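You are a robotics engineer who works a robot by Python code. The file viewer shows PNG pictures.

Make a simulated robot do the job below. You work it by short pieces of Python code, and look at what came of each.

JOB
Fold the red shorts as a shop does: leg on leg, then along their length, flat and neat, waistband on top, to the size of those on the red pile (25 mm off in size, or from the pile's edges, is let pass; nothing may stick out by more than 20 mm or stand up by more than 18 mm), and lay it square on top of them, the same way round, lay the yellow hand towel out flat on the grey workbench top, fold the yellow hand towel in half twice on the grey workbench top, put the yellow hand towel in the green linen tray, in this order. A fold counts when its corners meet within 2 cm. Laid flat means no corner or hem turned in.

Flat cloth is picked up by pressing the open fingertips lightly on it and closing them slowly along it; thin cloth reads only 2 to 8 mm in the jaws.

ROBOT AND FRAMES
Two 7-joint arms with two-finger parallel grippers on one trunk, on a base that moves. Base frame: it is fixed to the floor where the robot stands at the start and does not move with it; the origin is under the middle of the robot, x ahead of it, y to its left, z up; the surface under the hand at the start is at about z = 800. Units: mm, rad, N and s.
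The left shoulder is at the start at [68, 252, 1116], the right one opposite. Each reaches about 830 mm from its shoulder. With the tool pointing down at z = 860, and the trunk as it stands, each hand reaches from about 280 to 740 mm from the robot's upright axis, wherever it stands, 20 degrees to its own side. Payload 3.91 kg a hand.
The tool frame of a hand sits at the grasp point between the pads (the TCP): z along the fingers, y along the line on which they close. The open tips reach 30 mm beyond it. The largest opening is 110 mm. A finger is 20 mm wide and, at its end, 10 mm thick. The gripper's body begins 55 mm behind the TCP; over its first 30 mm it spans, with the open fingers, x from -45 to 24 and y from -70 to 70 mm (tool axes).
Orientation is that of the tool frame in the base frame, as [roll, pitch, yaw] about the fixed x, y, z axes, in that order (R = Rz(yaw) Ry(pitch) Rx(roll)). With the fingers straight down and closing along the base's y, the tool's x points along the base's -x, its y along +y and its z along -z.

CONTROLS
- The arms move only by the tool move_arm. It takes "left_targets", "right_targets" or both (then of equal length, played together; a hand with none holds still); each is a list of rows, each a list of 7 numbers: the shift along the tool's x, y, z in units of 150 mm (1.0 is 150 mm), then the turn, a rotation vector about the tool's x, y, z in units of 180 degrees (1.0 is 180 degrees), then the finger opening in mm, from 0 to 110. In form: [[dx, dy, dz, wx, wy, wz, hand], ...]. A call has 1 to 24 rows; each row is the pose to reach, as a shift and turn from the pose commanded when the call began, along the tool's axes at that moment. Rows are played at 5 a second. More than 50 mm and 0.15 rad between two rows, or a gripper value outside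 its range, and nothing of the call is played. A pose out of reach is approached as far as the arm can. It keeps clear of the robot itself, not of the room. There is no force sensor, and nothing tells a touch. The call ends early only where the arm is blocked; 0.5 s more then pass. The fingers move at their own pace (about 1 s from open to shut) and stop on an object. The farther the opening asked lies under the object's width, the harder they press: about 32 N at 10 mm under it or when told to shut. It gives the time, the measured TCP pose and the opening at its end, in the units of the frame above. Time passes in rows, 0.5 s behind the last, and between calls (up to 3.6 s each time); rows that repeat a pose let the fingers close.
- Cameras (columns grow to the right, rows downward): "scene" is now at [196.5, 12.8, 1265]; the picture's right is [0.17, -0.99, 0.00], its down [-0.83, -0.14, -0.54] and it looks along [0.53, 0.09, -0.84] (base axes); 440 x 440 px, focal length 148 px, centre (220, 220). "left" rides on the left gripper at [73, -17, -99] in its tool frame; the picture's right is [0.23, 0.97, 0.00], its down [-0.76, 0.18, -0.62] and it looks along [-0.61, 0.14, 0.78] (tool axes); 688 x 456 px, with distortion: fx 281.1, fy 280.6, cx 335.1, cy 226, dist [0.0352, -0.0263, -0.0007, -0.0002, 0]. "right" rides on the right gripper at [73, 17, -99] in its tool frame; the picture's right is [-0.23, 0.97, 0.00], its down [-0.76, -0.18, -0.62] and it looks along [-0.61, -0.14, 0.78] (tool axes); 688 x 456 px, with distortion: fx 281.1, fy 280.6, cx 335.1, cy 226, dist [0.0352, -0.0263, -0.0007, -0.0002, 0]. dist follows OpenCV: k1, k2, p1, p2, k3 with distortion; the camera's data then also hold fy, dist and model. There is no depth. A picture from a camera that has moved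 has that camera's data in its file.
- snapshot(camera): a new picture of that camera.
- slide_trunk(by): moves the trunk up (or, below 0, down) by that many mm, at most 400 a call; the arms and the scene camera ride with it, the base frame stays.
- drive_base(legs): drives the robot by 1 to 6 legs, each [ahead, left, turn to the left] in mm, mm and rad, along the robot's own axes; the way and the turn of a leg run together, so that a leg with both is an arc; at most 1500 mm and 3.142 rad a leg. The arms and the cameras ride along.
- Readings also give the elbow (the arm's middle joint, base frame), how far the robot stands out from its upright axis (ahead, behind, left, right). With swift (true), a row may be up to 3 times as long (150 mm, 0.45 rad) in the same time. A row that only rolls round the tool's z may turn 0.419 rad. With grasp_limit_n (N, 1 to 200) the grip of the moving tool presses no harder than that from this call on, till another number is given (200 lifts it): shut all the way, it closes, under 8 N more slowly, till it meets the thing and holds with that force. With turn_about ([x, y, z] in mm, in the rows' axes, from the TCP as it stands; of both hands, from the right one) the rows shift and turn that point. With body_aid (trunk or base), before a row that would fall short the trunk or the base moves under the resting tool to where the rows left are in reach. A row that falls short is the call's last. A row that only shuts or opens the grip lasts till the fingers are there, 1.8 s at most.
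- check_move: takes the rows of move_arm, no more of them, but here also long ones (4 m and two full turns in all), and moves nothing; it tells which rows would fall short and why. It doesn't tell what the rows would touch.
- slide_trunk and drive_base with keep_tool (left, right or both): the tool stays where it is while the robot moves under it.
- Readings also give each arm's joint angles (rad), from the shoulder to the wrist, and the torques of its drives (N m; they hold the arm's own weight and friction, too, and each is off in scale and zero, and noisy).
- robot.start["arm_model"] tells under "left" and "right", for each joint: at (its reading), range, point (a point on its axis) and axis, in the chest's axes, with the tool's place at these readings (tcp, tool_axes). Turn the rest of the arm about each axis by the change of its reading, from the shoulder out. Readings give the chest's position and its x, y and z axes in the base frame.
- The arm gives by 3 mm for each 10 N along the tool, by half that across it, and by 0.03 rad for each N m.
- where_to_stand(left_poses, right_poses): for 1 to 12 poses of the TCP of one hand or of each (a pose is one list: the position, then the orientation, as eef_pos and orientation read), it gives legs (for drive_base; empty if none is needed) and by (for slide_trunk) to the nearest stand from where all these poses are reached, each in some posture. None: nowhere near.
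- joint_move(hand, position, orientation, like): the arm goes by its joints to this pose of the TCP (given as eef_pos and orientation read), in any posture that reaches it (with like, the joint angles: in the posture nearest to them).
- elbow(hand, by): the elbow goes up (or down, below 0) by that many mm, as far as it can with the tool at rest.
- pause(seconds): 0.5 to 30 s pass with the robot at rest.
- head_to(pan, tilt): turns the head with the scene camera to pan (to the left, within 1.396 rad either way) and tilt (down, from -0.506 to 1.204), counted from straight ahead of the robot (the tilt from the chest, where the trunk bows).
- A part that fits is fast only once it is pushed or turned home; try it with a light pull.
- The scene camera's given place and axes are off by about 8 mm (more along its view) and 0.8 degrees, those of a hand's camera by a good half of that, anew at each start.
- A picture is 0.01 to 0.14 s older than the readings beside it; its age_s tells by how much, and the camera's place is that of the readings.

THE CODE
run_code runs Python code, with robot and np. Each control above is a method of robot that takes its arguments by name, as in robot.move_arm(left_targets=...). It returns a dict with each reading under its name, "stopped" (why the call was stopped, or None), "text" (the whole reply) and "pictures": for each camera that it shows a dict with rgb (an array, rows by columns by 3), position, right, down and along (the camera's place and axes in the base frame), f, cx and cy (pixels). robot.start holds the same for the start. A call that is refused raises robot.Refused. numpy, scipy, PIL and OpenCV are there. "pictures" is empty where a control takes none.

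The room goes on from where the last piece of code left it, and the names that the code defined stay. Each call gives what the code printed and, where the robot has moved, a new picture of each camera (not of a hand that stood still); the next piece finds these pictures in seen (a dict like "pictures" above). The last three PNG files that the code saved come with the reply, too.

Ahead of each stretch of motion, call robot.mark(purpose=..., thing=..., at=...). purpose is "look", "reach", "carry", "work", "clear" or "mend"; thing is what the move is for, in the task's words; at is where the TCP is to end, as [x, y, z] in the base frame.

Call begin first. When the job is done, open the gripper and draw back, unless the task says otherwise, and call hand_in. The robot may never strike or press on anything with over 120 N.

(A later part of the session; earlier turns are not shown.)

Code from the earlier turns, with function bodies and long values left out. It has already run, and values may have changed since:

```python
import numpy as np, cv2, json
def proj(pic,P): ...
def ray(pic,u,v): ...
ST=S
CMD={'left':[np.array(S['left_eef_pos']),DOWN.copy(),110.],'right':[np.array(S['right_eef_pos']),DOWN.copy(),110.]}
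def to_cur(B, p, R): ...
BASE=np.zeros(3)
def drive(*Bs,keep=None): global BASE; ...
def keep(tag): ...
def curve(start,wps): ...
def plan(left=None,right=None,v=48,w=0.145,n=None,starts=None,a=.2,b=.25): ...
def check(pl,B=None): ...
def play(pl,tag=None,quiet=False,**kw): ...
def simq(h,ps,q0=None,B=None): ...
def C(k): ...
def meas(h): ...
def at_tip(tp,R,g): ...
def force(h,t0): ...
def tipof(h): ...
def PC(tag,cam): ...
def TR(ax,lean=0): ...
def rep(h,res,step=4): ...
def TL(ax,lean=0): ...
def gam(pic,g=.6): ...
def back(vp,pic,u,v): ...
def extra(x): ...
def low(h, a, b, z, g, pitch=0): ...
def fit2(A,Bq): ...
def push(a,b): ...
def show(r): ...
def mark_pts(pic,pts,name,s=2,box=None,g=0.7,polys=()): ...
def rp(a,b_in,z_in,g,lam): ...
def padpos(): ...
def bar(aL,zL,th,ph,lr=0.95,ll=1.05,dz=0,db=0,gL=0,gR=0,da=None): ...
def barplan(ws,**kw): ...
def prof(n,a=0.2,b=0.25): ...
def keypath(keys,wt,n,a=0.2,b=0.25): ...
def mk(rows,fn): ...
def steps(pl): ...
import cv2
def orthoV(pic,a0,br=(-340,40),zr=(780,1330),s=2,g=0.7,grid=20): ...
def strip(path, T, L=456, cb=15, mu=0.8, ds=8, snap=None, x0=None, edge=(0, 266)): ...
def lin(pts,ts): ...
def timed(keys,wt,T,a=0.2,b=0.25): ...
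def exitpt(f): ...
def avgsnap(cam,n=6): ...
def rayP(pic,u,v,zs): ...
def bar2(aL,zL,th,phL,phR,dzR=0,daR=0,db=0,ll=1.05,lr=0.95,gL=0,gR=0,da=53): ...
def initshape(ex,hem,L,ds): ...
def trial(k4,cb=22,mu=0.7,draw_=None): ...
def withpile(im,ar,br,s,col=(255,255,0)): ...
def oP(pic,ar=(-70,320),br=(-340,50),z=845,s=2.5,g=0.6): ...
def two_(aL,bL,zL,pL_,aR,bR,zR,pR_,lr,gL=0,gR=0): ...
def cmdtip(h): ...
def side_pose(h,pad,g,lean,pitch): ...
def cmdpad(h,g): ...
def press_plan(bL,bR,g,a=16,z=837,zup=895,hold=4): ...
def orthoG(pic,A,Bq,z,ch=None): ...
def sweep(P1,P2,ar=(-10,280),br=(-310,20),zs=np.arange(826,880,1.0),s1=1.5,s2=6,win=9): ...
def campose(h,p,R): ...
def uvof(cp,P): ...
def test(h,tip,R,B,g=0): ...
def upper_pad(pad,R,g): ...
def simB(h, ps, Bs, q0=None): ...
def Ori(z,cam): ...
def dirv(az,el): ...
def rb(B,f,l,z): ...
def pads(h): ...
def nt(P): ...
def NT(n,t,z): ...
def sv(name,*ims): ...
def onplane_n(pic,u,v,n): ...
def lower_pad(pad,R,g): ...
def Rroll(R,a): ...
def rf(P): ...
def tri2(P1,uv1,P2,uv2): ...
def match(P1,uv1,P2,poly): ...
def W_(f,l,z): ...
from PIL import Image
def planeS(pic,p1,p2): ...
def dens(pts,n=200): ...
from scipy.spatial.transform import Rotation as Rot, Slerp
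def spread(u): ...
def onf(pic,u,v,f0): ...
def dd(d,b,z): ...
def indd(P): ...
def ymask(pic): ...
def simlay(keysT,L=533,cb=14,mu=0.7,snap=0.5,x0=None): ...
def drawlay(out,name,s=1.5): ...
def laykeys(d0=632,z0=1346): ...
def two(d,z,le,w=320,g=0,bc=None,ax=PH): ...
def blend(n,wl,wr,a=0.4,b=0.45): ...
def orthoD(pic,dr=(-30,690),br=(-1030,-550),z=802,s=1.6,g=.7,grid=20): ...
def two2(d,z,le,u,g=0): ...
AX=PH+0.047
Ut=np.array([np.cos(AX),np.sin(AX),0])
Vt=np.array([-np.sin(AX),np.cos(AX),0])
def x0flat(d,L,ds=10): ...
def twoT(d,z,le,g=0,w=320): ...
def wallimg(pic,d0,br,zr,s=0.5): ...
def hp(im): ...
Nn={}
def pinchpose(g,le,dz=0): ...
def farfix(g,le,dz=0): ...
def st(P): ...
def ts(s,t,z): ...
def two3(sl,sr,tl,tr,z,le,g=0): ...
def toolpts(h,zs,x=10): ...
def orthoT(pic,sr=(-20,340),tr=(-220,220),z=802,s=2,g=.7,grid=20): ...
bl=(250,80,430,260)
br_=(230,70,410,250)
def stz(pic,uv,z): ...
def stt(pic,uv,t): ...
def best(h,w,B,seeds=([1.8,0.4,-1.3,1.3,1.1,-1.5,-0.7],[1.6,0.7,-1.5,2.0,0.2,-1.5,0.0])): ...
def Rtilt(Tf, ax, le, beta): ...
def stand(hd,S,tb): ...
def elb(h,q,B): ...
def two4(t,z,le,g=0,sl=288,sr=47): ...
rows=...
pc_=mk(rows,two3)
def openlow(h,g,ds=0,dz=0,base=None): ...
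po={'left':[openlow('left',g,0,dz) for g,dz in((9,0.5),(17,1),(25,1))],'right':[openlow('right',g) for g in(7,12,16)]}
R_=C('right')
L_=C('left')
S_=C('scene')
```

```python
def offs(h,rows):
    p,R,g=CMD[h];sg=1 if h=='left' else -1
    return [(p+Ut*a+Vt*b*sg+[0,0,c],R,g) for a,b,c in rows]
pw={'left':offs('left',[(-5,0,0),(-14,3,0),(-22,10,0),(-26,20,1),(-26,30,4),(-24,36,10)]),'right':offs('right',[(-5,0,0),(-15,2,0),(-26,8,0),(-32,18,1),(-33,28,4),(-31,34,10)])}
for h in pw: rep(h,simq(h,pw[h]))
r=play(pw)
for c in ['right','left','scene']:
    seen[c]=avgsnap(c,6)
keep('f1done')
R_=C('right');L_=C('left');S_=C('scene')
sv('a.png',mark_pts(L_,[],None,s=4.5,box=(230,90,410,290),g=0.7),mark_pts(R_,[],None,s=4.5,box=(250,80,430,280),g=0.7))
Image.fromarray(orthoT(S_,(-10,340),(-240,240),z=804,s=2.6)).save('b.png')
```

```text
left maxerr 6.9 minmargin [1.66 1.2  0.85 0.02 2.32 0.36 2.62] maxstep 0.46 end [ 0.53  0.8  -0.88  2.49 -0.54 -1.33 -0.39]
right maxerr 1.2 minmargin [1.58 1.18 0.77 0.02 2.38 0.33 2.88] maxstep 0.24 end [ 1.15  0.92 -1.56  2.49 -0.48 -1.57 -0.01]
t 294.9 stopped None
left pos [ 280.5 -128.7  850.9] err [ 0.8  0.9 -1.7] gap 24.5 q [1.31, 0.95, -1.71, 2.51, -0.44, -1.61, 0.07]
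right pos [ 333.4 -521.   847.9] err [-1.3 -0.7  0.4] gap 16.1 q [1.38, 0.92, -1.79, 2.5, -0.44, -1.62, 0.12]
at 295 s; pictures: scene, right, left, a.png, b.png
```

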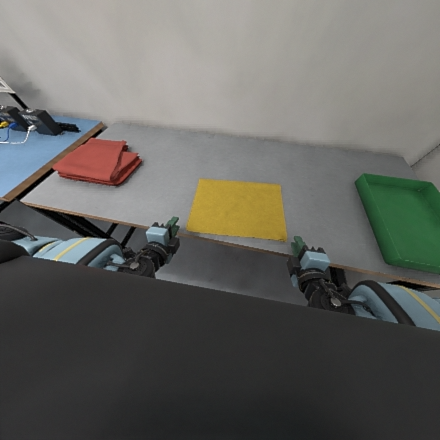

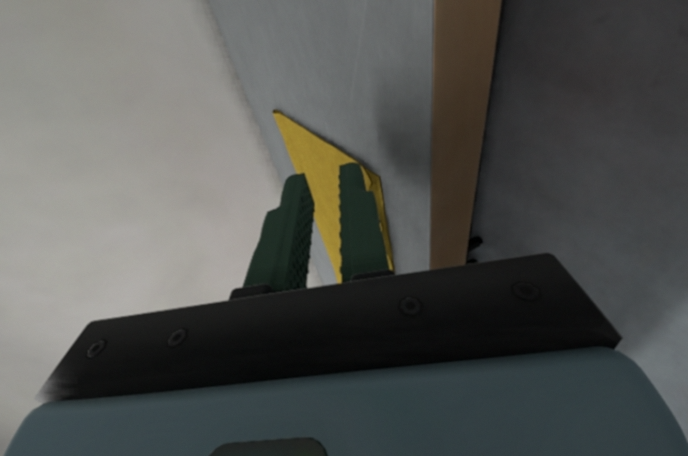

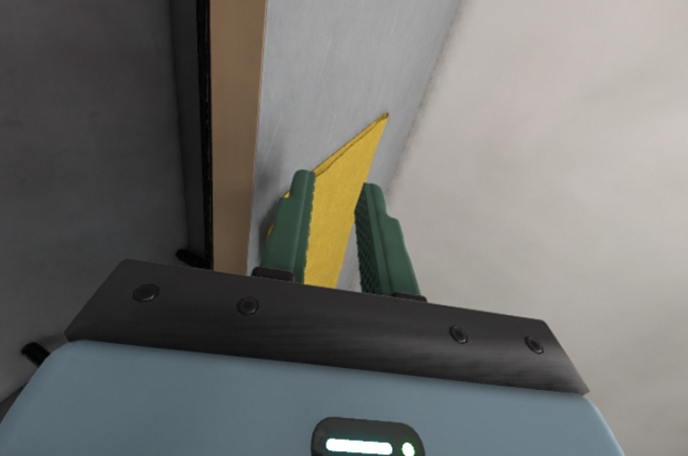

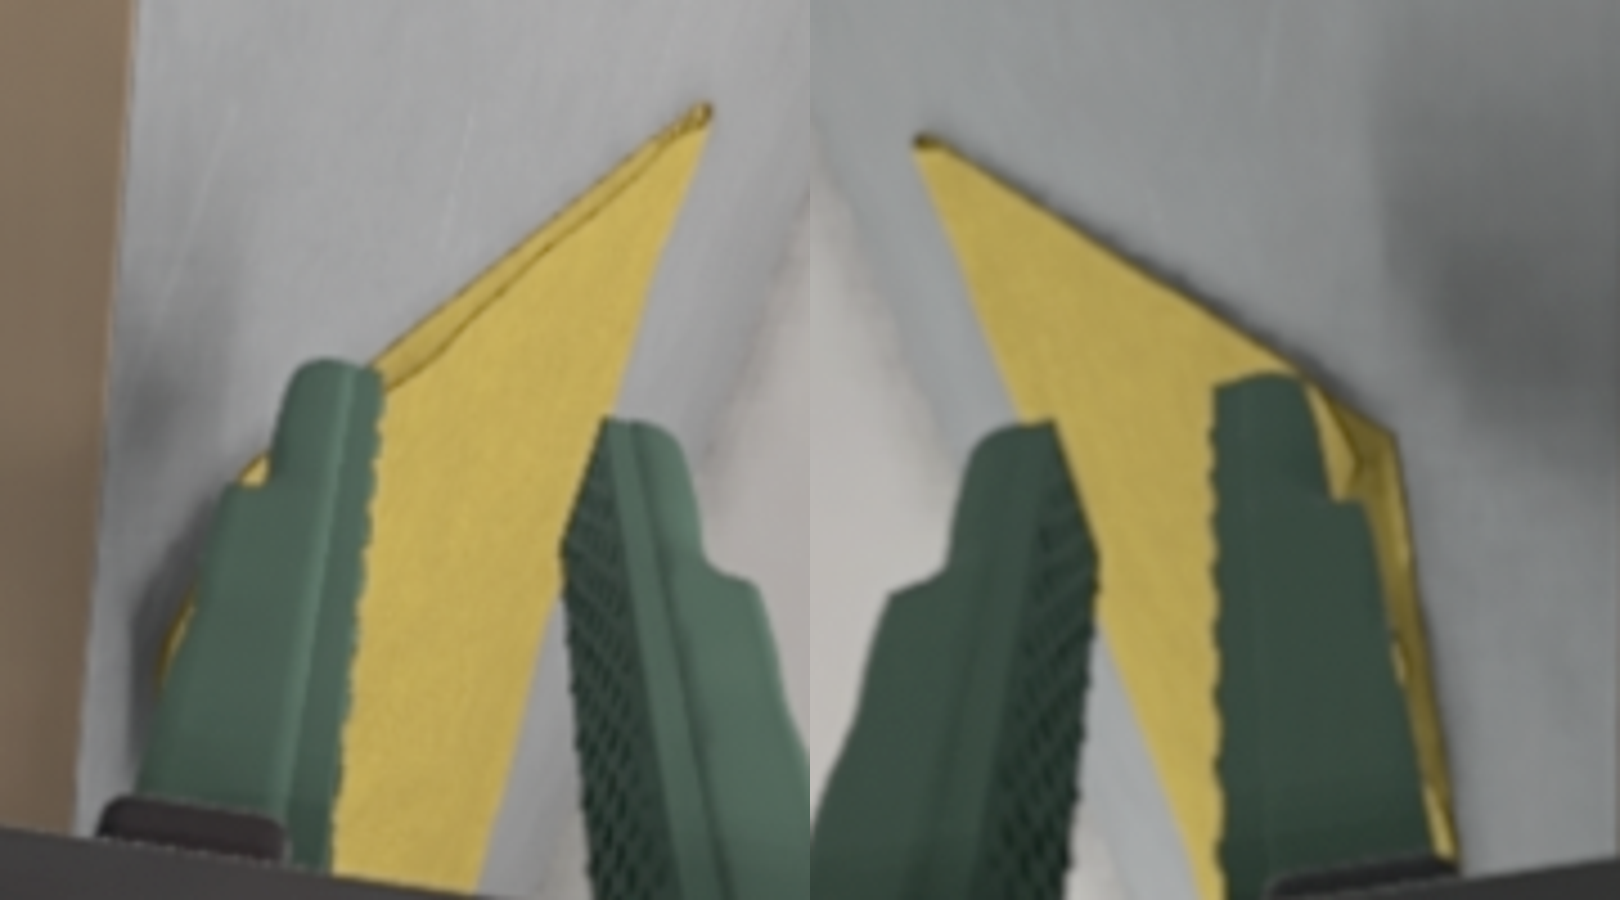

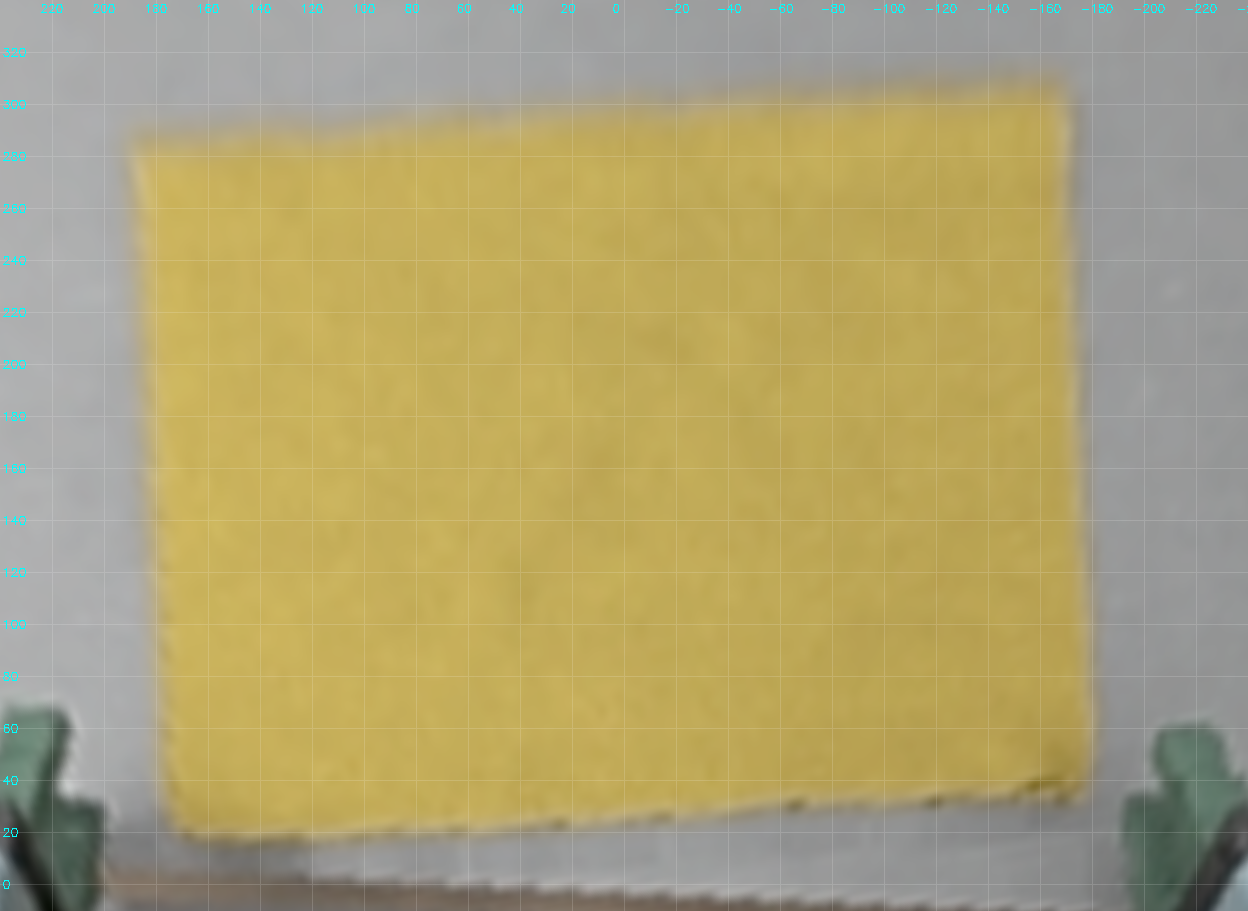

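```python
AX2=AX+0.042;A2=AX2-np.pi/2
U2=np.array([np.cos(AX2),np.sin(AX2),0]);V2=np.array([-np.sin(AX2),np.cos(AX2),0]);c2=ts(25,-1.5,0)
def t2(s,t,z): return c2+U2*s+V2*t+[0,0,z]
def s2(P): q=np.array(P)-c2; return np.round([q@U2,q@V2,P[2]],1)
Ba,Bb=stand(-55,205,255),stand(-55,215,470)
preL=at_tip(t2(261,-150,865),TL(A2,0.0),40);preR=at_tip(t2(22,-160,865),TR(A2,-0.05),40)
wl=(*to_cur(Ba,*preL[:2]),40);wr=(*to_cur(Ba,*preR[:2]),40)
print(st(wl[0]),st(wr[0]))
p10=plan(left=[at_tip(ts(85,197,862),TL(AX-0.15,0.85),30),wl],right=[at_tip(ts(60,-160,862),TR(AX-0.15,0.8),25),wr]);steps(p10)
for h in p10: 
    rep(h,simq(h,p10[h]));print([st(p+30*R[:,2]).round().tolist() for p,R,g in p10[h]])
check(p10)
```

```text
[202.8 170.6 895. ] [ 83.6 -36.9 895. ]
left rows 12 max step 26.3 mm 0.131 rad
right rows 12 max step 22.8 mm 0.136 rad
left maxerr 8.9 minmargin [1.43 0.7  1.53 0.02 2.   0.02 1.52] maxstep 0.44 end [ 1.53  0.3  -0.75  1.33  0.87 -1.99 -1.48]
[[36.0, 202.0, 844.0], [53.0, 201.0, 852.0], [75.0, 199.0, 860.0], [94.0, 195.0, 862.0], [113.0, 192.0, 863.0], [131.0, 189.0, 864.0], [148.0, 186.0, 864.0], [164.0, 182.0, 865.0], [179.0, 178.0, 865.0], [192.0, 175.0, 865.0], [200.0, 172.0, 865.0], [203.0, 171.0, 865.0]]
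right maxerr 4.1 minmargin [1.43 0.62 1.24 0.02 1.75 0.02 2.44] maxstep 0.42 end [ 1.54  0.22 -1.02  1.68  1.11 -1.99  0.22]
[[33.0, -189.0, 839.0], [43.0, -182.0, 848.0], [54.0, -170.0, 859.0], [61.0, -157.0, 862.0], [67.0, -142.0, 863.0], [72.0, -126.0, 864.0], [76.0, -109.0, 864.0], [79.0, -91.0, 864.0], [81.0, -72.0, 865.0], [82.0, -53.0, 865.0], [82.0, -41.0, 865.0], [82.0, -36.0, 865.0]]
rows 12 | every row is in reach
at 295 s; pictures: scene
```

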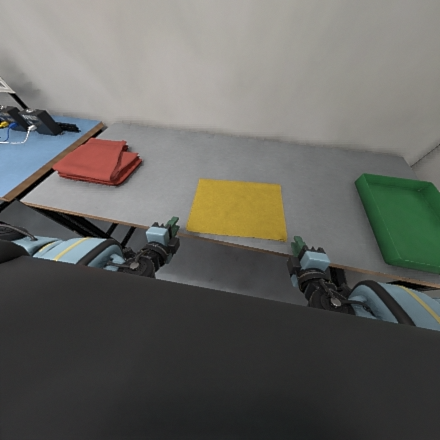

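```python
robot.mark(purpose='reach',thing='yellow hand towel',at=[float(x) for x in t2(261,-165,835)])
r=play(p10)
for c in ['right','left','scene']:
    seen[c]=avgsnap(c,6)
keep('f1done2')
R_=C('right');L_=C('left');S_=C('scene')
print(proj(L_,ts(17,175,803)),proj(R_,ts(33,-178,803)))
sv('a.png',orthoT(L_,(-10,120),(80,210),z=803,s=6,grid=10),orthoT(R_,(-10,120),(-210,-80),z=803,s=6,grid=10))
```

```text
t 298.2 stopped None
left pos [ 483.4 -133.2  894.5] err [-0.3 -0.5 -0.5] gap 39.3 q [1.95, 0.48, -1.51, 1.33, 1.47, -1.56, -1.29]
right pos [ 393.  -357.   895.6] err [-1.5 -2.3  0.6] gap 39.4 q [1.75, 0.32, -1.29, 1.69, 1.34, -1.76, 0.3]
[123.74 215.92] [ 166.37 -150.13]
at 298 s; pictures: scene, right, left, a.png
```

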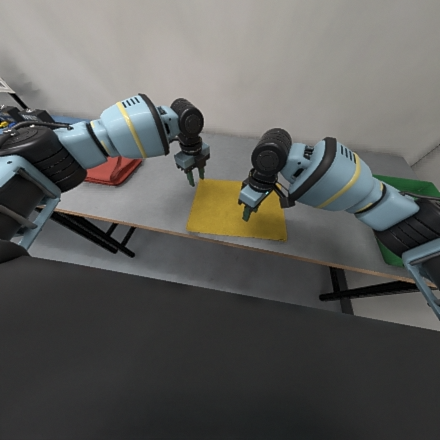

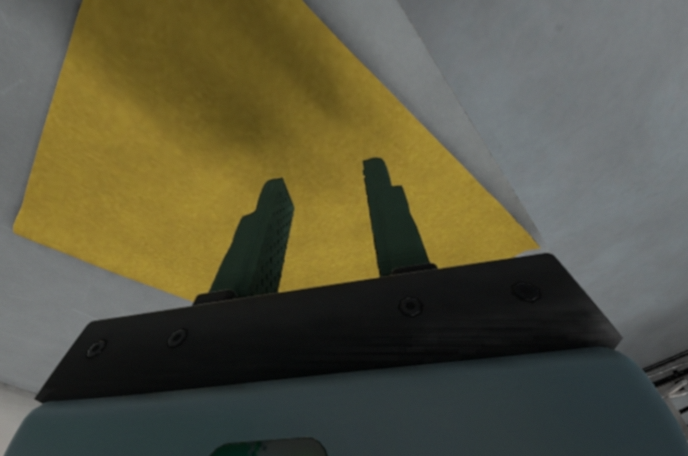

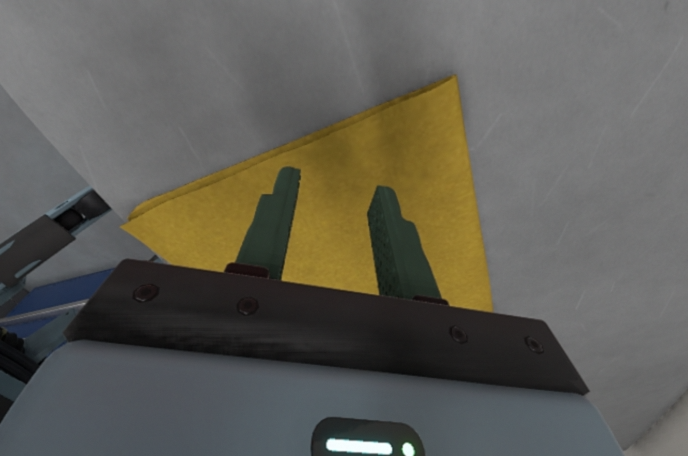

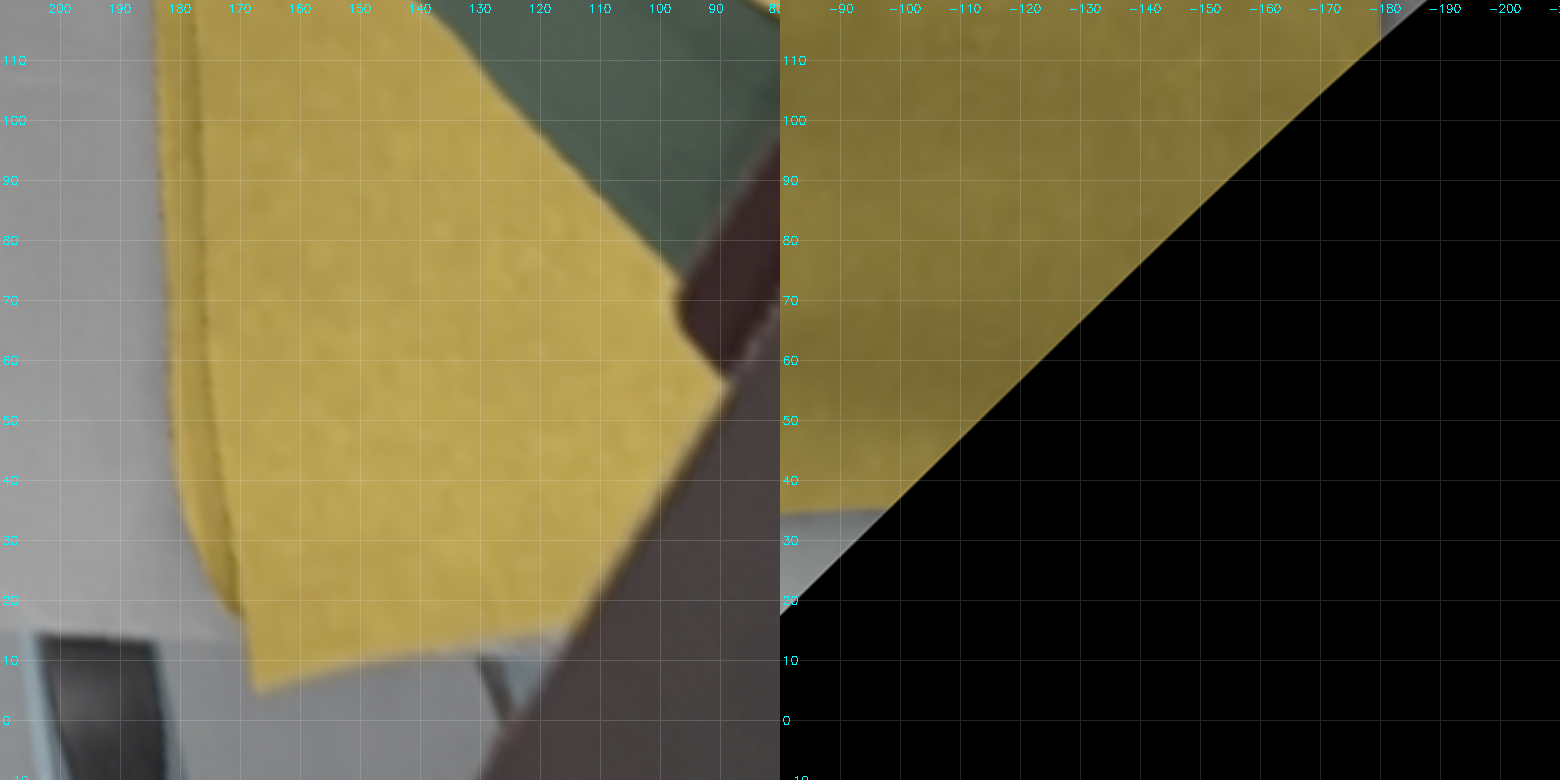

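```python
bl=(105,190,165,250);br_=(500,215,560,275)
sv('a.png',mark_pts(L_,[],None,s=12,box=bl,g=0.7),mark_pts(R_,[],None,s=12,box=br_,g=0.7))
uvD=np.ravel(proj(L_,ts(4,167.3,803)));print(uvD)
for z in(803,808,813,818):
    d=ray(L_,*uvD);P=L_['position']+d*(z-L_['position'][2])/d[2];print(st(P),(proj(R_,P)+.5-br_[:2])*12+[720,0],proj(S_,P))
```

```text
[118.62 226.91]
[  4.  167.3 803. ] [1299.17  167.65] [185.94 233.89]
[  9.8 169.4 808. ] [1274.05  267.48] [185.57 231.68]
[ 15.6 171.4 813. ] [1248.84  367.74] [185.2  229.47]
[ 21.5 173.5 818. ] [1223.54  468.45] [184.83 227.25]
at 298 s; pictures: a.png
```

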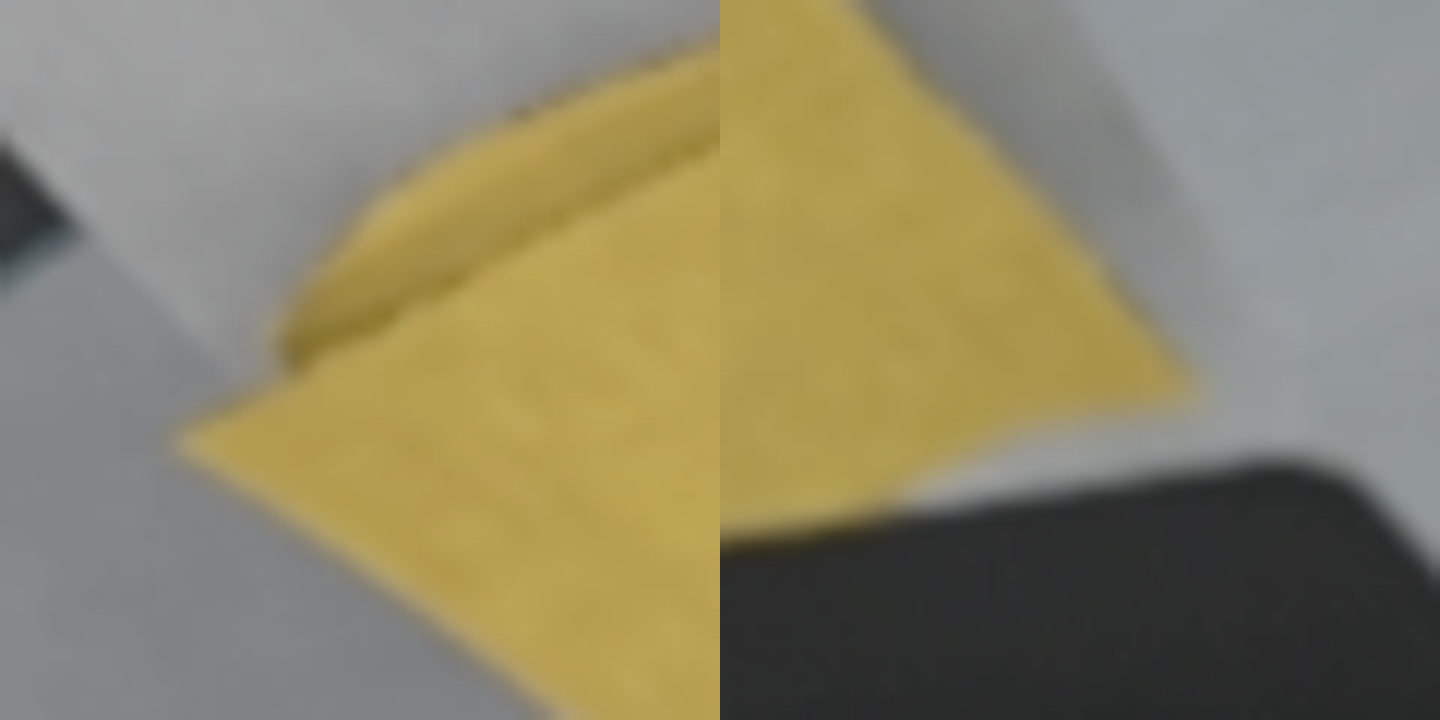

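```python
robot.mark(purpose='reach',thing='yellow hand towel',at=[float(x) for x in t2(261,-165,835)])
r=drive(Ba)
print(BASE,Ba,s2(tipof('left')),s2(tipof('right')))
for c in ['right','left','scene']:
    seen[c]=avgsnap(c,5)
keep('pre2')
R_=C('right');L_=C('left');S_=C('scene')
def ortho2(pic,sr,tr,z=803,s=2,g=.7,grid=20):
    Ss=np.arange(sr[1],sr[0],-1/s);Ts=np.arange(tr[1],tr[0],-1/s);A,Bm=np.meshgrid(Ss,Ts,indexing='ij')
    P=c2+A[...,None]*U2+Bm[...,None]*V2+[0,0,z];uv=proj(pic,P).astype(np.float32)
    im=cv2.remap(np.ascontiguousarray(gam(pic,g)['rgb']),uv[...,0],uv[...,1],cv2.INTER_CUBIC);ov=im.copy()
    for a in range(int(np.ceil(sr[0]/grid)*grid),sr[1],grid):
        r=int(round((sr[1]-a)*s));cv2.line(ov,(0,r),(9999,r),(255,255,255))
        for x in(im,ov): cv2.putText(x,str(a),(2,r+4),0,.4,(0,255,255))
    for k,b in enumerate(range(int(np.ceil(tr[0]/grid)*grid),tr[1],grid)):
        c=int(round((tr[1]-b)*s));cv2.line(ov,(c,0),(c,9999),(255,255,255))
        if grid*s>38 or k%2==0:
            for x in(im,ov): cv2.putText(x,str(b),(c-12,12),0,.38,(0,255,255))
    return cv2.addWeighted(ov,.15,im,.85,0)
sv('a.png',ortho2(L_,(190,310),(-220,-100),s=6,grid=10),ortho2(R_,(-30,90),(-220,-100),s=6,grid=10))
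```

```text
t 301.9 stopped None
left pos [ 617.1 -415.5  894.9] err [-1.2 -1.9 -0.1] gap 39.3 q [1.95, 0.48, -1.51, 1.33, 1.47, -1.56, -1.29]
right pos [ 383.1 -470.9  894.5] err [-2.6 -1.  -0.5] gap 39.4 q [1.75, 0.32, -1.29, 1.69, 1.34, -1.76, 0.3]
[ 80.11 -93.92  -0.81] [  79.98 -104.14   -0.82] [ 265.3 -137.8  864.9] [  25.  -148.5  864.5]
at 302 s; pictures: scene, right, left, a.png
```

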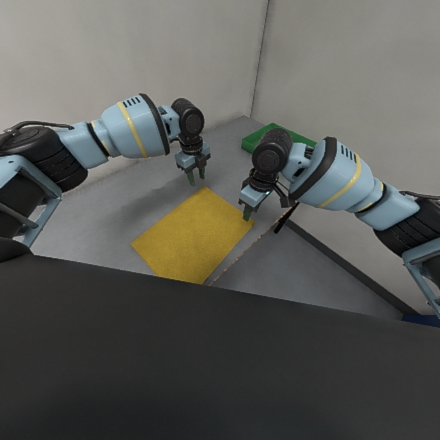

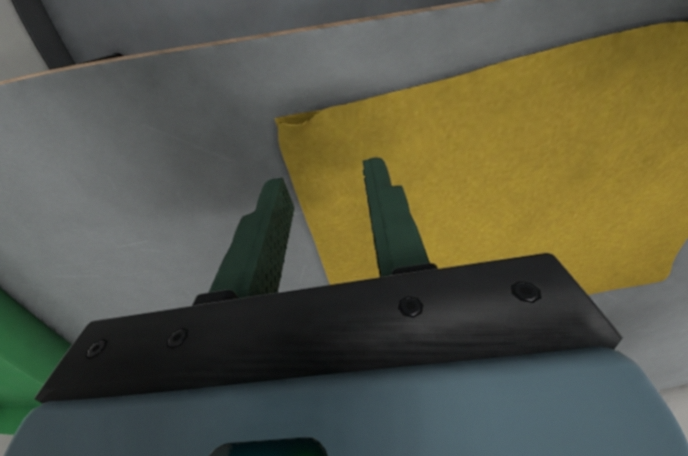

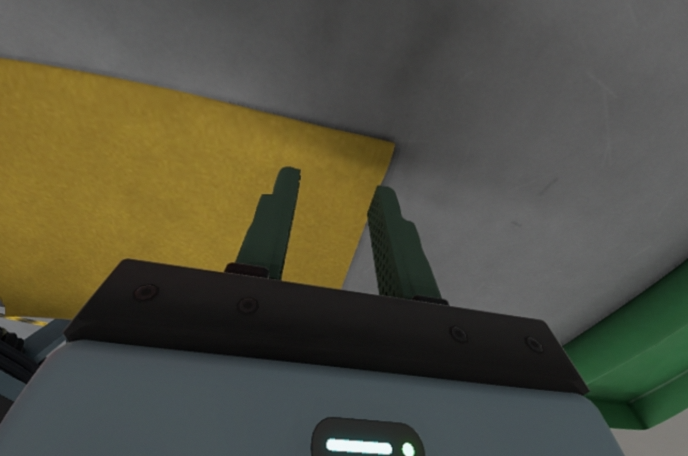

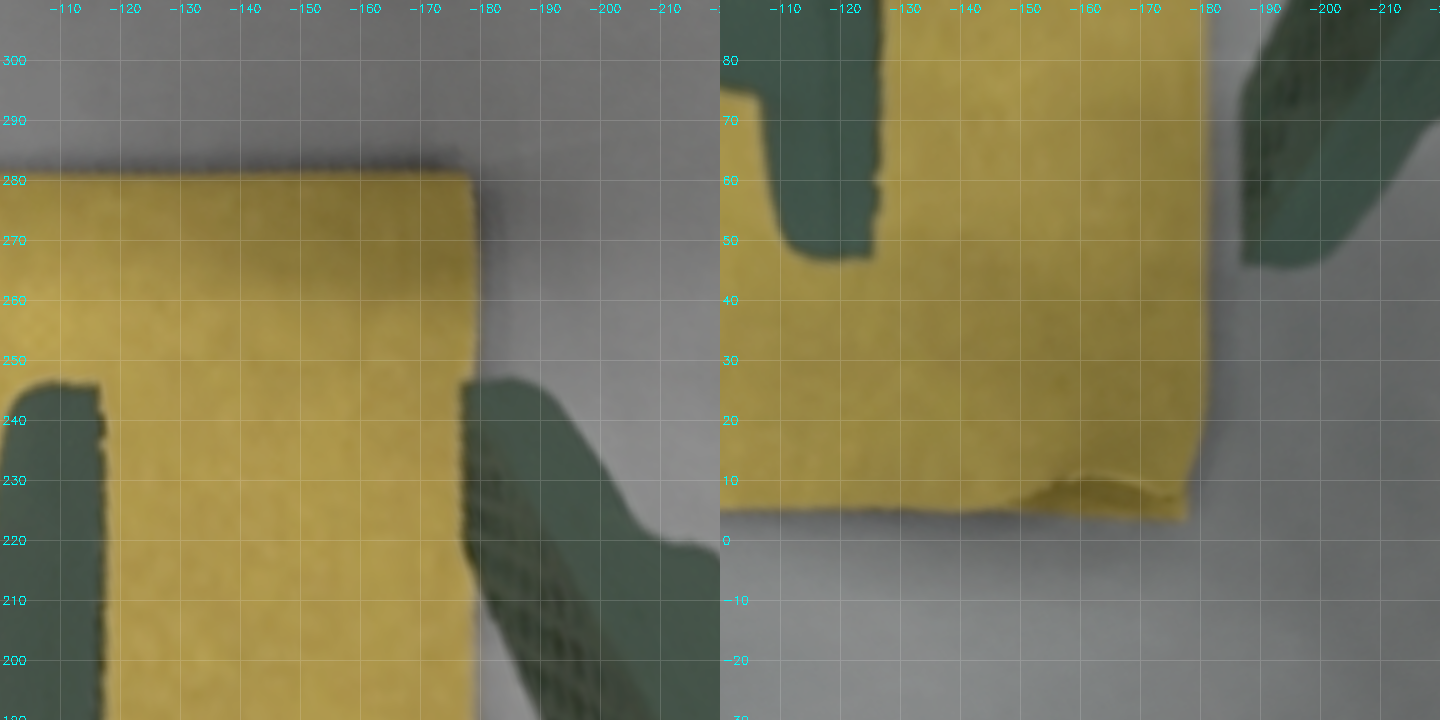

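```python
LE=-0.07
wl=at_tip(t2(266,-166.5,799),TL(A2,LE),39);wr=at_tip(t2(21,-168,799),TR(A2,LE),40)
ml=at_tip(t2(266,-165,822),TL(A2,LE),39);mr=at_tip(t2(21,-167,822),TR(A2,LE),40)
p11={}
for h,m,w in(('left',ml,wl),('right',mr,wr)):
    c=curve(CMD[h],[m,w]);p11[h]=[c(u) for u in (0.1,0.35,0.6,0.8,0.92,0.98,1.0)]
steps(p11)
for h in p11: rep(h,simq(h,p11[h]))
tq={h:np.array(ST[h+'_joint torques']) for h in('left','right')}
r=play(p11)
def padrep():
    for h in('left','right'): 
        p,R,g=meas(h);print(h,[s2(p).tolist() for p in pads(h)],force(h,tq[h]).round(1),Rot.from_matrix(R@CMD[h][1].T).as_rotvec().round(3))
padrep()
def zoom2(n=3,g=0.6):
    global R_,L_
    for c in ['right','left']: seen[c]=avgsnap(c,n)
    R_=C('right');L_=C('left')
    sv('a.png',mark_pts(L_,[],None,s=5,box=(260,130,420,300),g=g),mark_pts(R_,[],None,s=5,box=(240,120,400,290),g=g))
zoom2()
```

```text
left rows 7 max step 20.5 mm 0.025 rad
right rows 7 max step 18.4 mm 0.008 rad
left maxerr 0.0 minmargin [1.02 0.7  1.01 0.97 1.39 0.45 1.56] maxstep 0.12 end [ 1.87  0.3  -1.56  1.    1.45 -1.51 -1.44]
right maxerr 0.0 minmargin [1.23 0.72 1.22 0.85 1.53 0.26 2.71] maxstep 0.03 end [ 1.66  0.34 -1.34  1.6   1.26 -1.65  0.21]
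t 303.4 stopped None
left pos [ 624.7 -447.2  830.9] err [ 1.1 -1.6  2. ] gap 39.1 q [1.87, 0.3, -1.54, 1.0, 1.43, -1.52, -1.44]
right pos [ 380.6 -492.6  833.2] err [-2.3 -1.3  4.3] gap 39.6 q [1.65, 0.35, -1.33, 1.61, 1.25, -1.66, 0.21]
left [[266.8, -148.9, 802.2], [267.1, -187.9, 799.7]] [-2.   4.3  6.2] [-0.   -0.01  0.01]
right [[18.6, -149.2, 804.6], [18.7, -188.7, 801.9]] [ 2.  -4.1  4.5] [-0.   -0.01  0.  ]
at 303 s; pictures: scene, right, left, a.png
```

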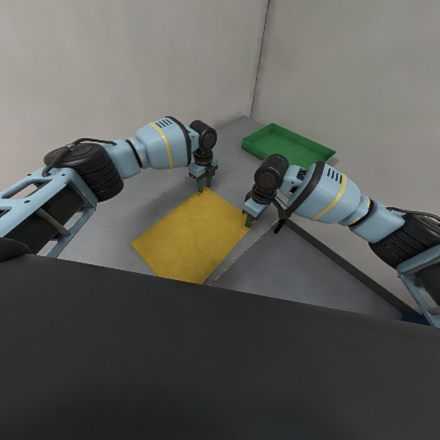

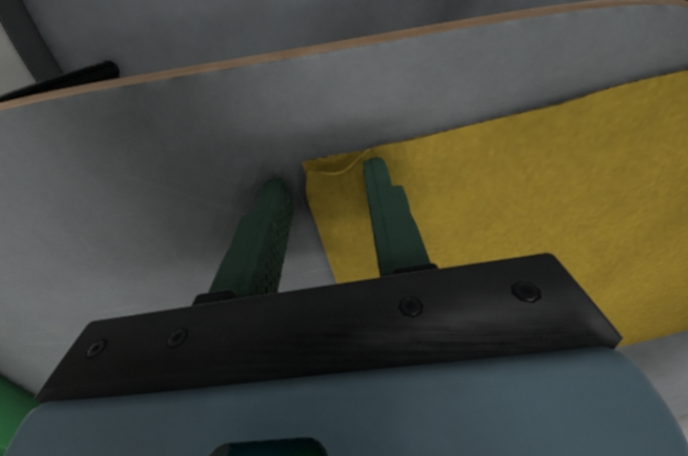

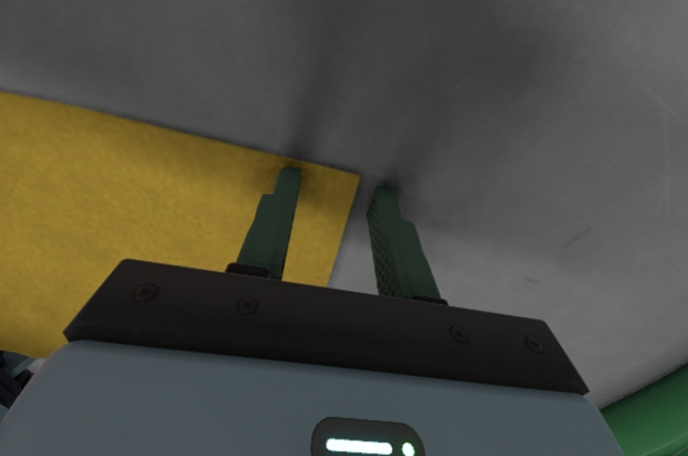

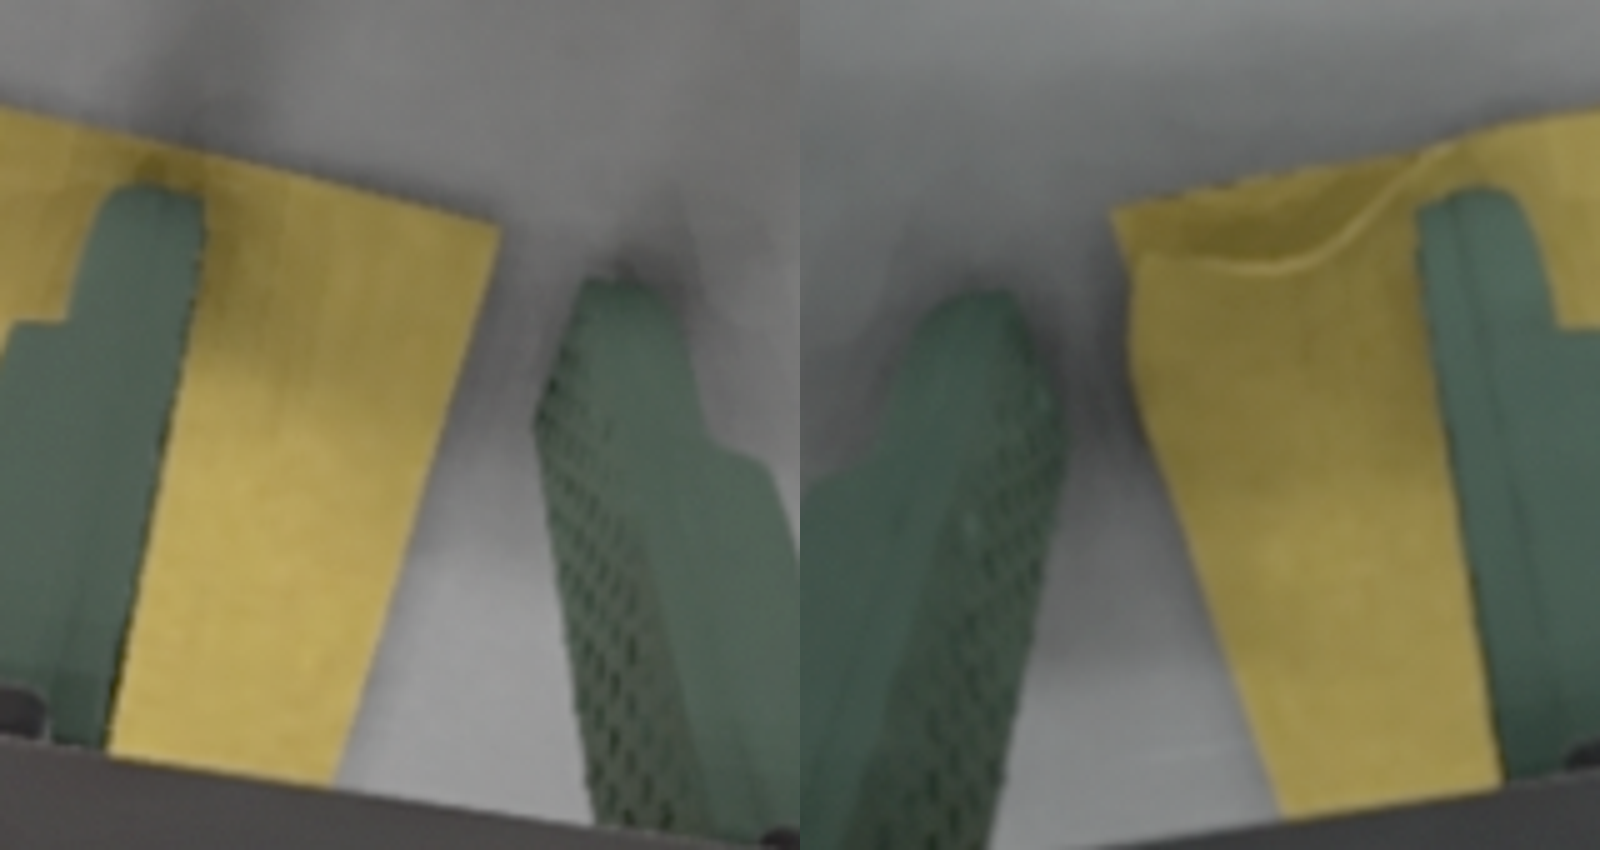

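```python
F2=np.array([np.cos(A2),np.sin(A2),0])
for h in('left','right'):
    p,R,g=CMD[h]; y=R[:,1]*np.sign(R[:,1]@F2); Nn[h]=p+30*R[:,2]-y*g/2
Nn['right'][2]-=2.0;Nn['left'][2]-=0.3
def pinch2(g,le,dzl=0,dzr=0):
    out=[]
    for h,Tf,dz in(('left',TL,dzl),('right',TR,dzr)):
        R=Tf(A2,le); y=R[:,1]*np.sign(R[:,1]@F2); out.append(at_tip(Nn[h]+y*max(g,4.5)/2+[0,0,dz],R,g))
    return out
p12=mk([(35,-0.075),(30,-0.085),(25,-0.095),(20,-0.105)],pinch2)
r=play(p12,quiet=True);padrep();zoom2()
```

```text
left [[266.9, -152.5, 803.8], [267.1, -173.3, 801.9]] [ 3.  -7.4  4.3] [-0.01 -0.01  0.01]
right [[17.3, -151.3, 803.5], [17.2, -173.2, 801.6]] [ 3.  -8.8  9.4] [-0.02 -0.01 -0.  ]
at 305 s; pictures: scene, right, left, a.png
```

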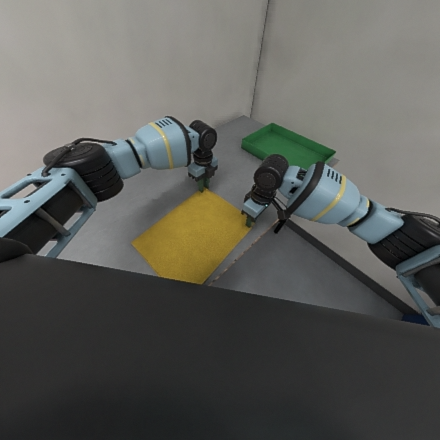

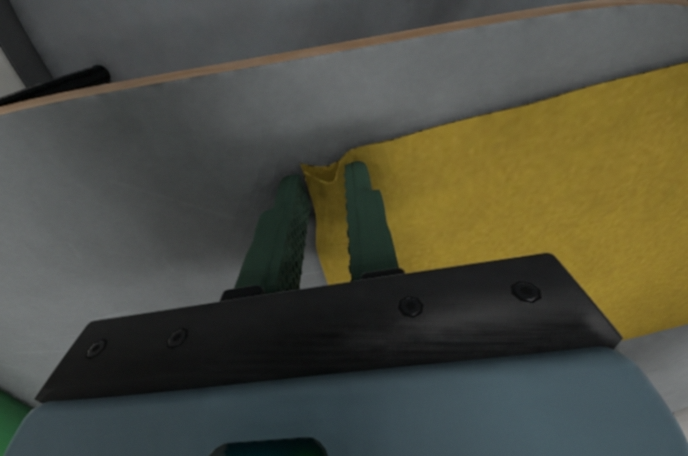

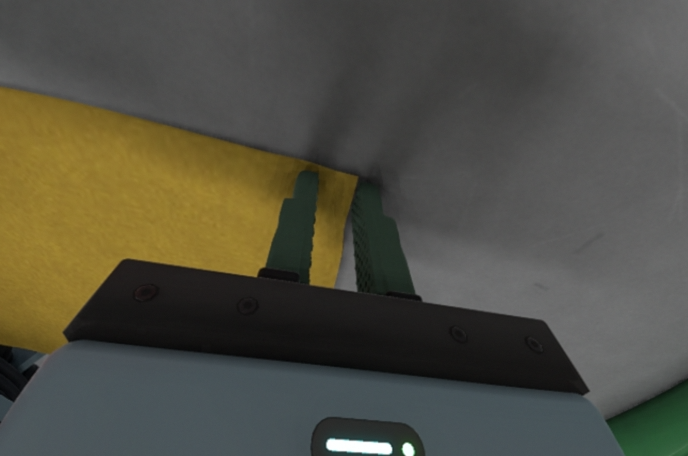

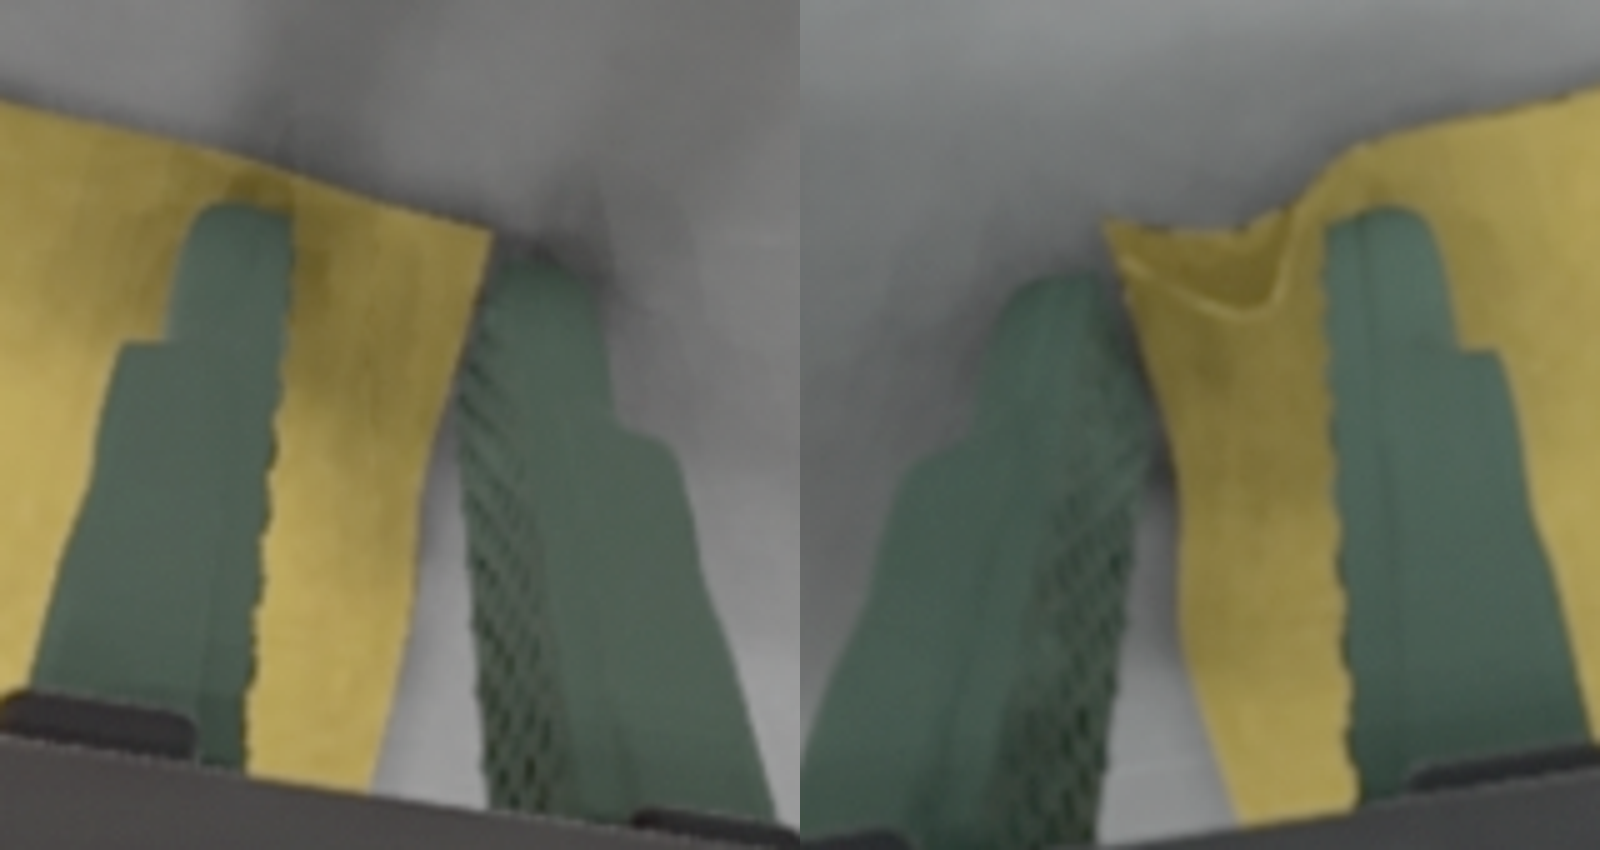

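```python
p,R,g=CMD['left']; y=R[:,1]*np.sign(R[:,1]@F2); Fl=p+30*R[:,2]+y*g/2
Fl=Fl+F2*3
def farfix(g,le,dz=0):
    R=TL(A2,le); y=R[:,1]*np.sign(R[:,1]@F2); return at_tip(Fl-y*g/2+[0,0,dz],R,g)
pL=[farfix(*x) for x in [(24,-0.16,1.5),(30,-0.18,1.5),(35,-0.15,1.5),(36,-0.08,1.0),(36,-0.025,0.0)]]
pR=[pinch2(*x)[1] for x in [(15,-0.105),(10,-0.105),(5,-0.1),(0,-0.1),(0,-0.1)]]
robot.mark(purpose='mend',thing='yellow hand towel',at=[float(x) for x in pL[-1][0]])
r=play({'left':pL,'right':pR});padrep();zoom2()
```

```text
t 305.8 stopped None
left pos [ 621.9 -433.   832.2] err [ 1.2 -3.   3.8] gap 35.2 q [1.86, 0.38, -1.55, 1.15, 1.43, -1.47, -1.37]
right pos [ 377.7 -476.7  831.8] err [-2.2 -1.9  3.8] gap 2.4 q [1.63, 0.34, -1.32, 1.64, 1.27, -1.66, 0.23]
left [[266.7, -137.6, 802.6], [266.8, -172.8, 801.8]] [ 0.4 -2.4  6.4] [-0.   -0.01  0.  ]
right [[18.8, -150.6, 802.1], [18.8, -152.9, 801.8]] [ 1.6 -2.2  6.4] [ 0.   -0.01  0.01]
at 306 s; pictures: scene, right, left, a.png
```

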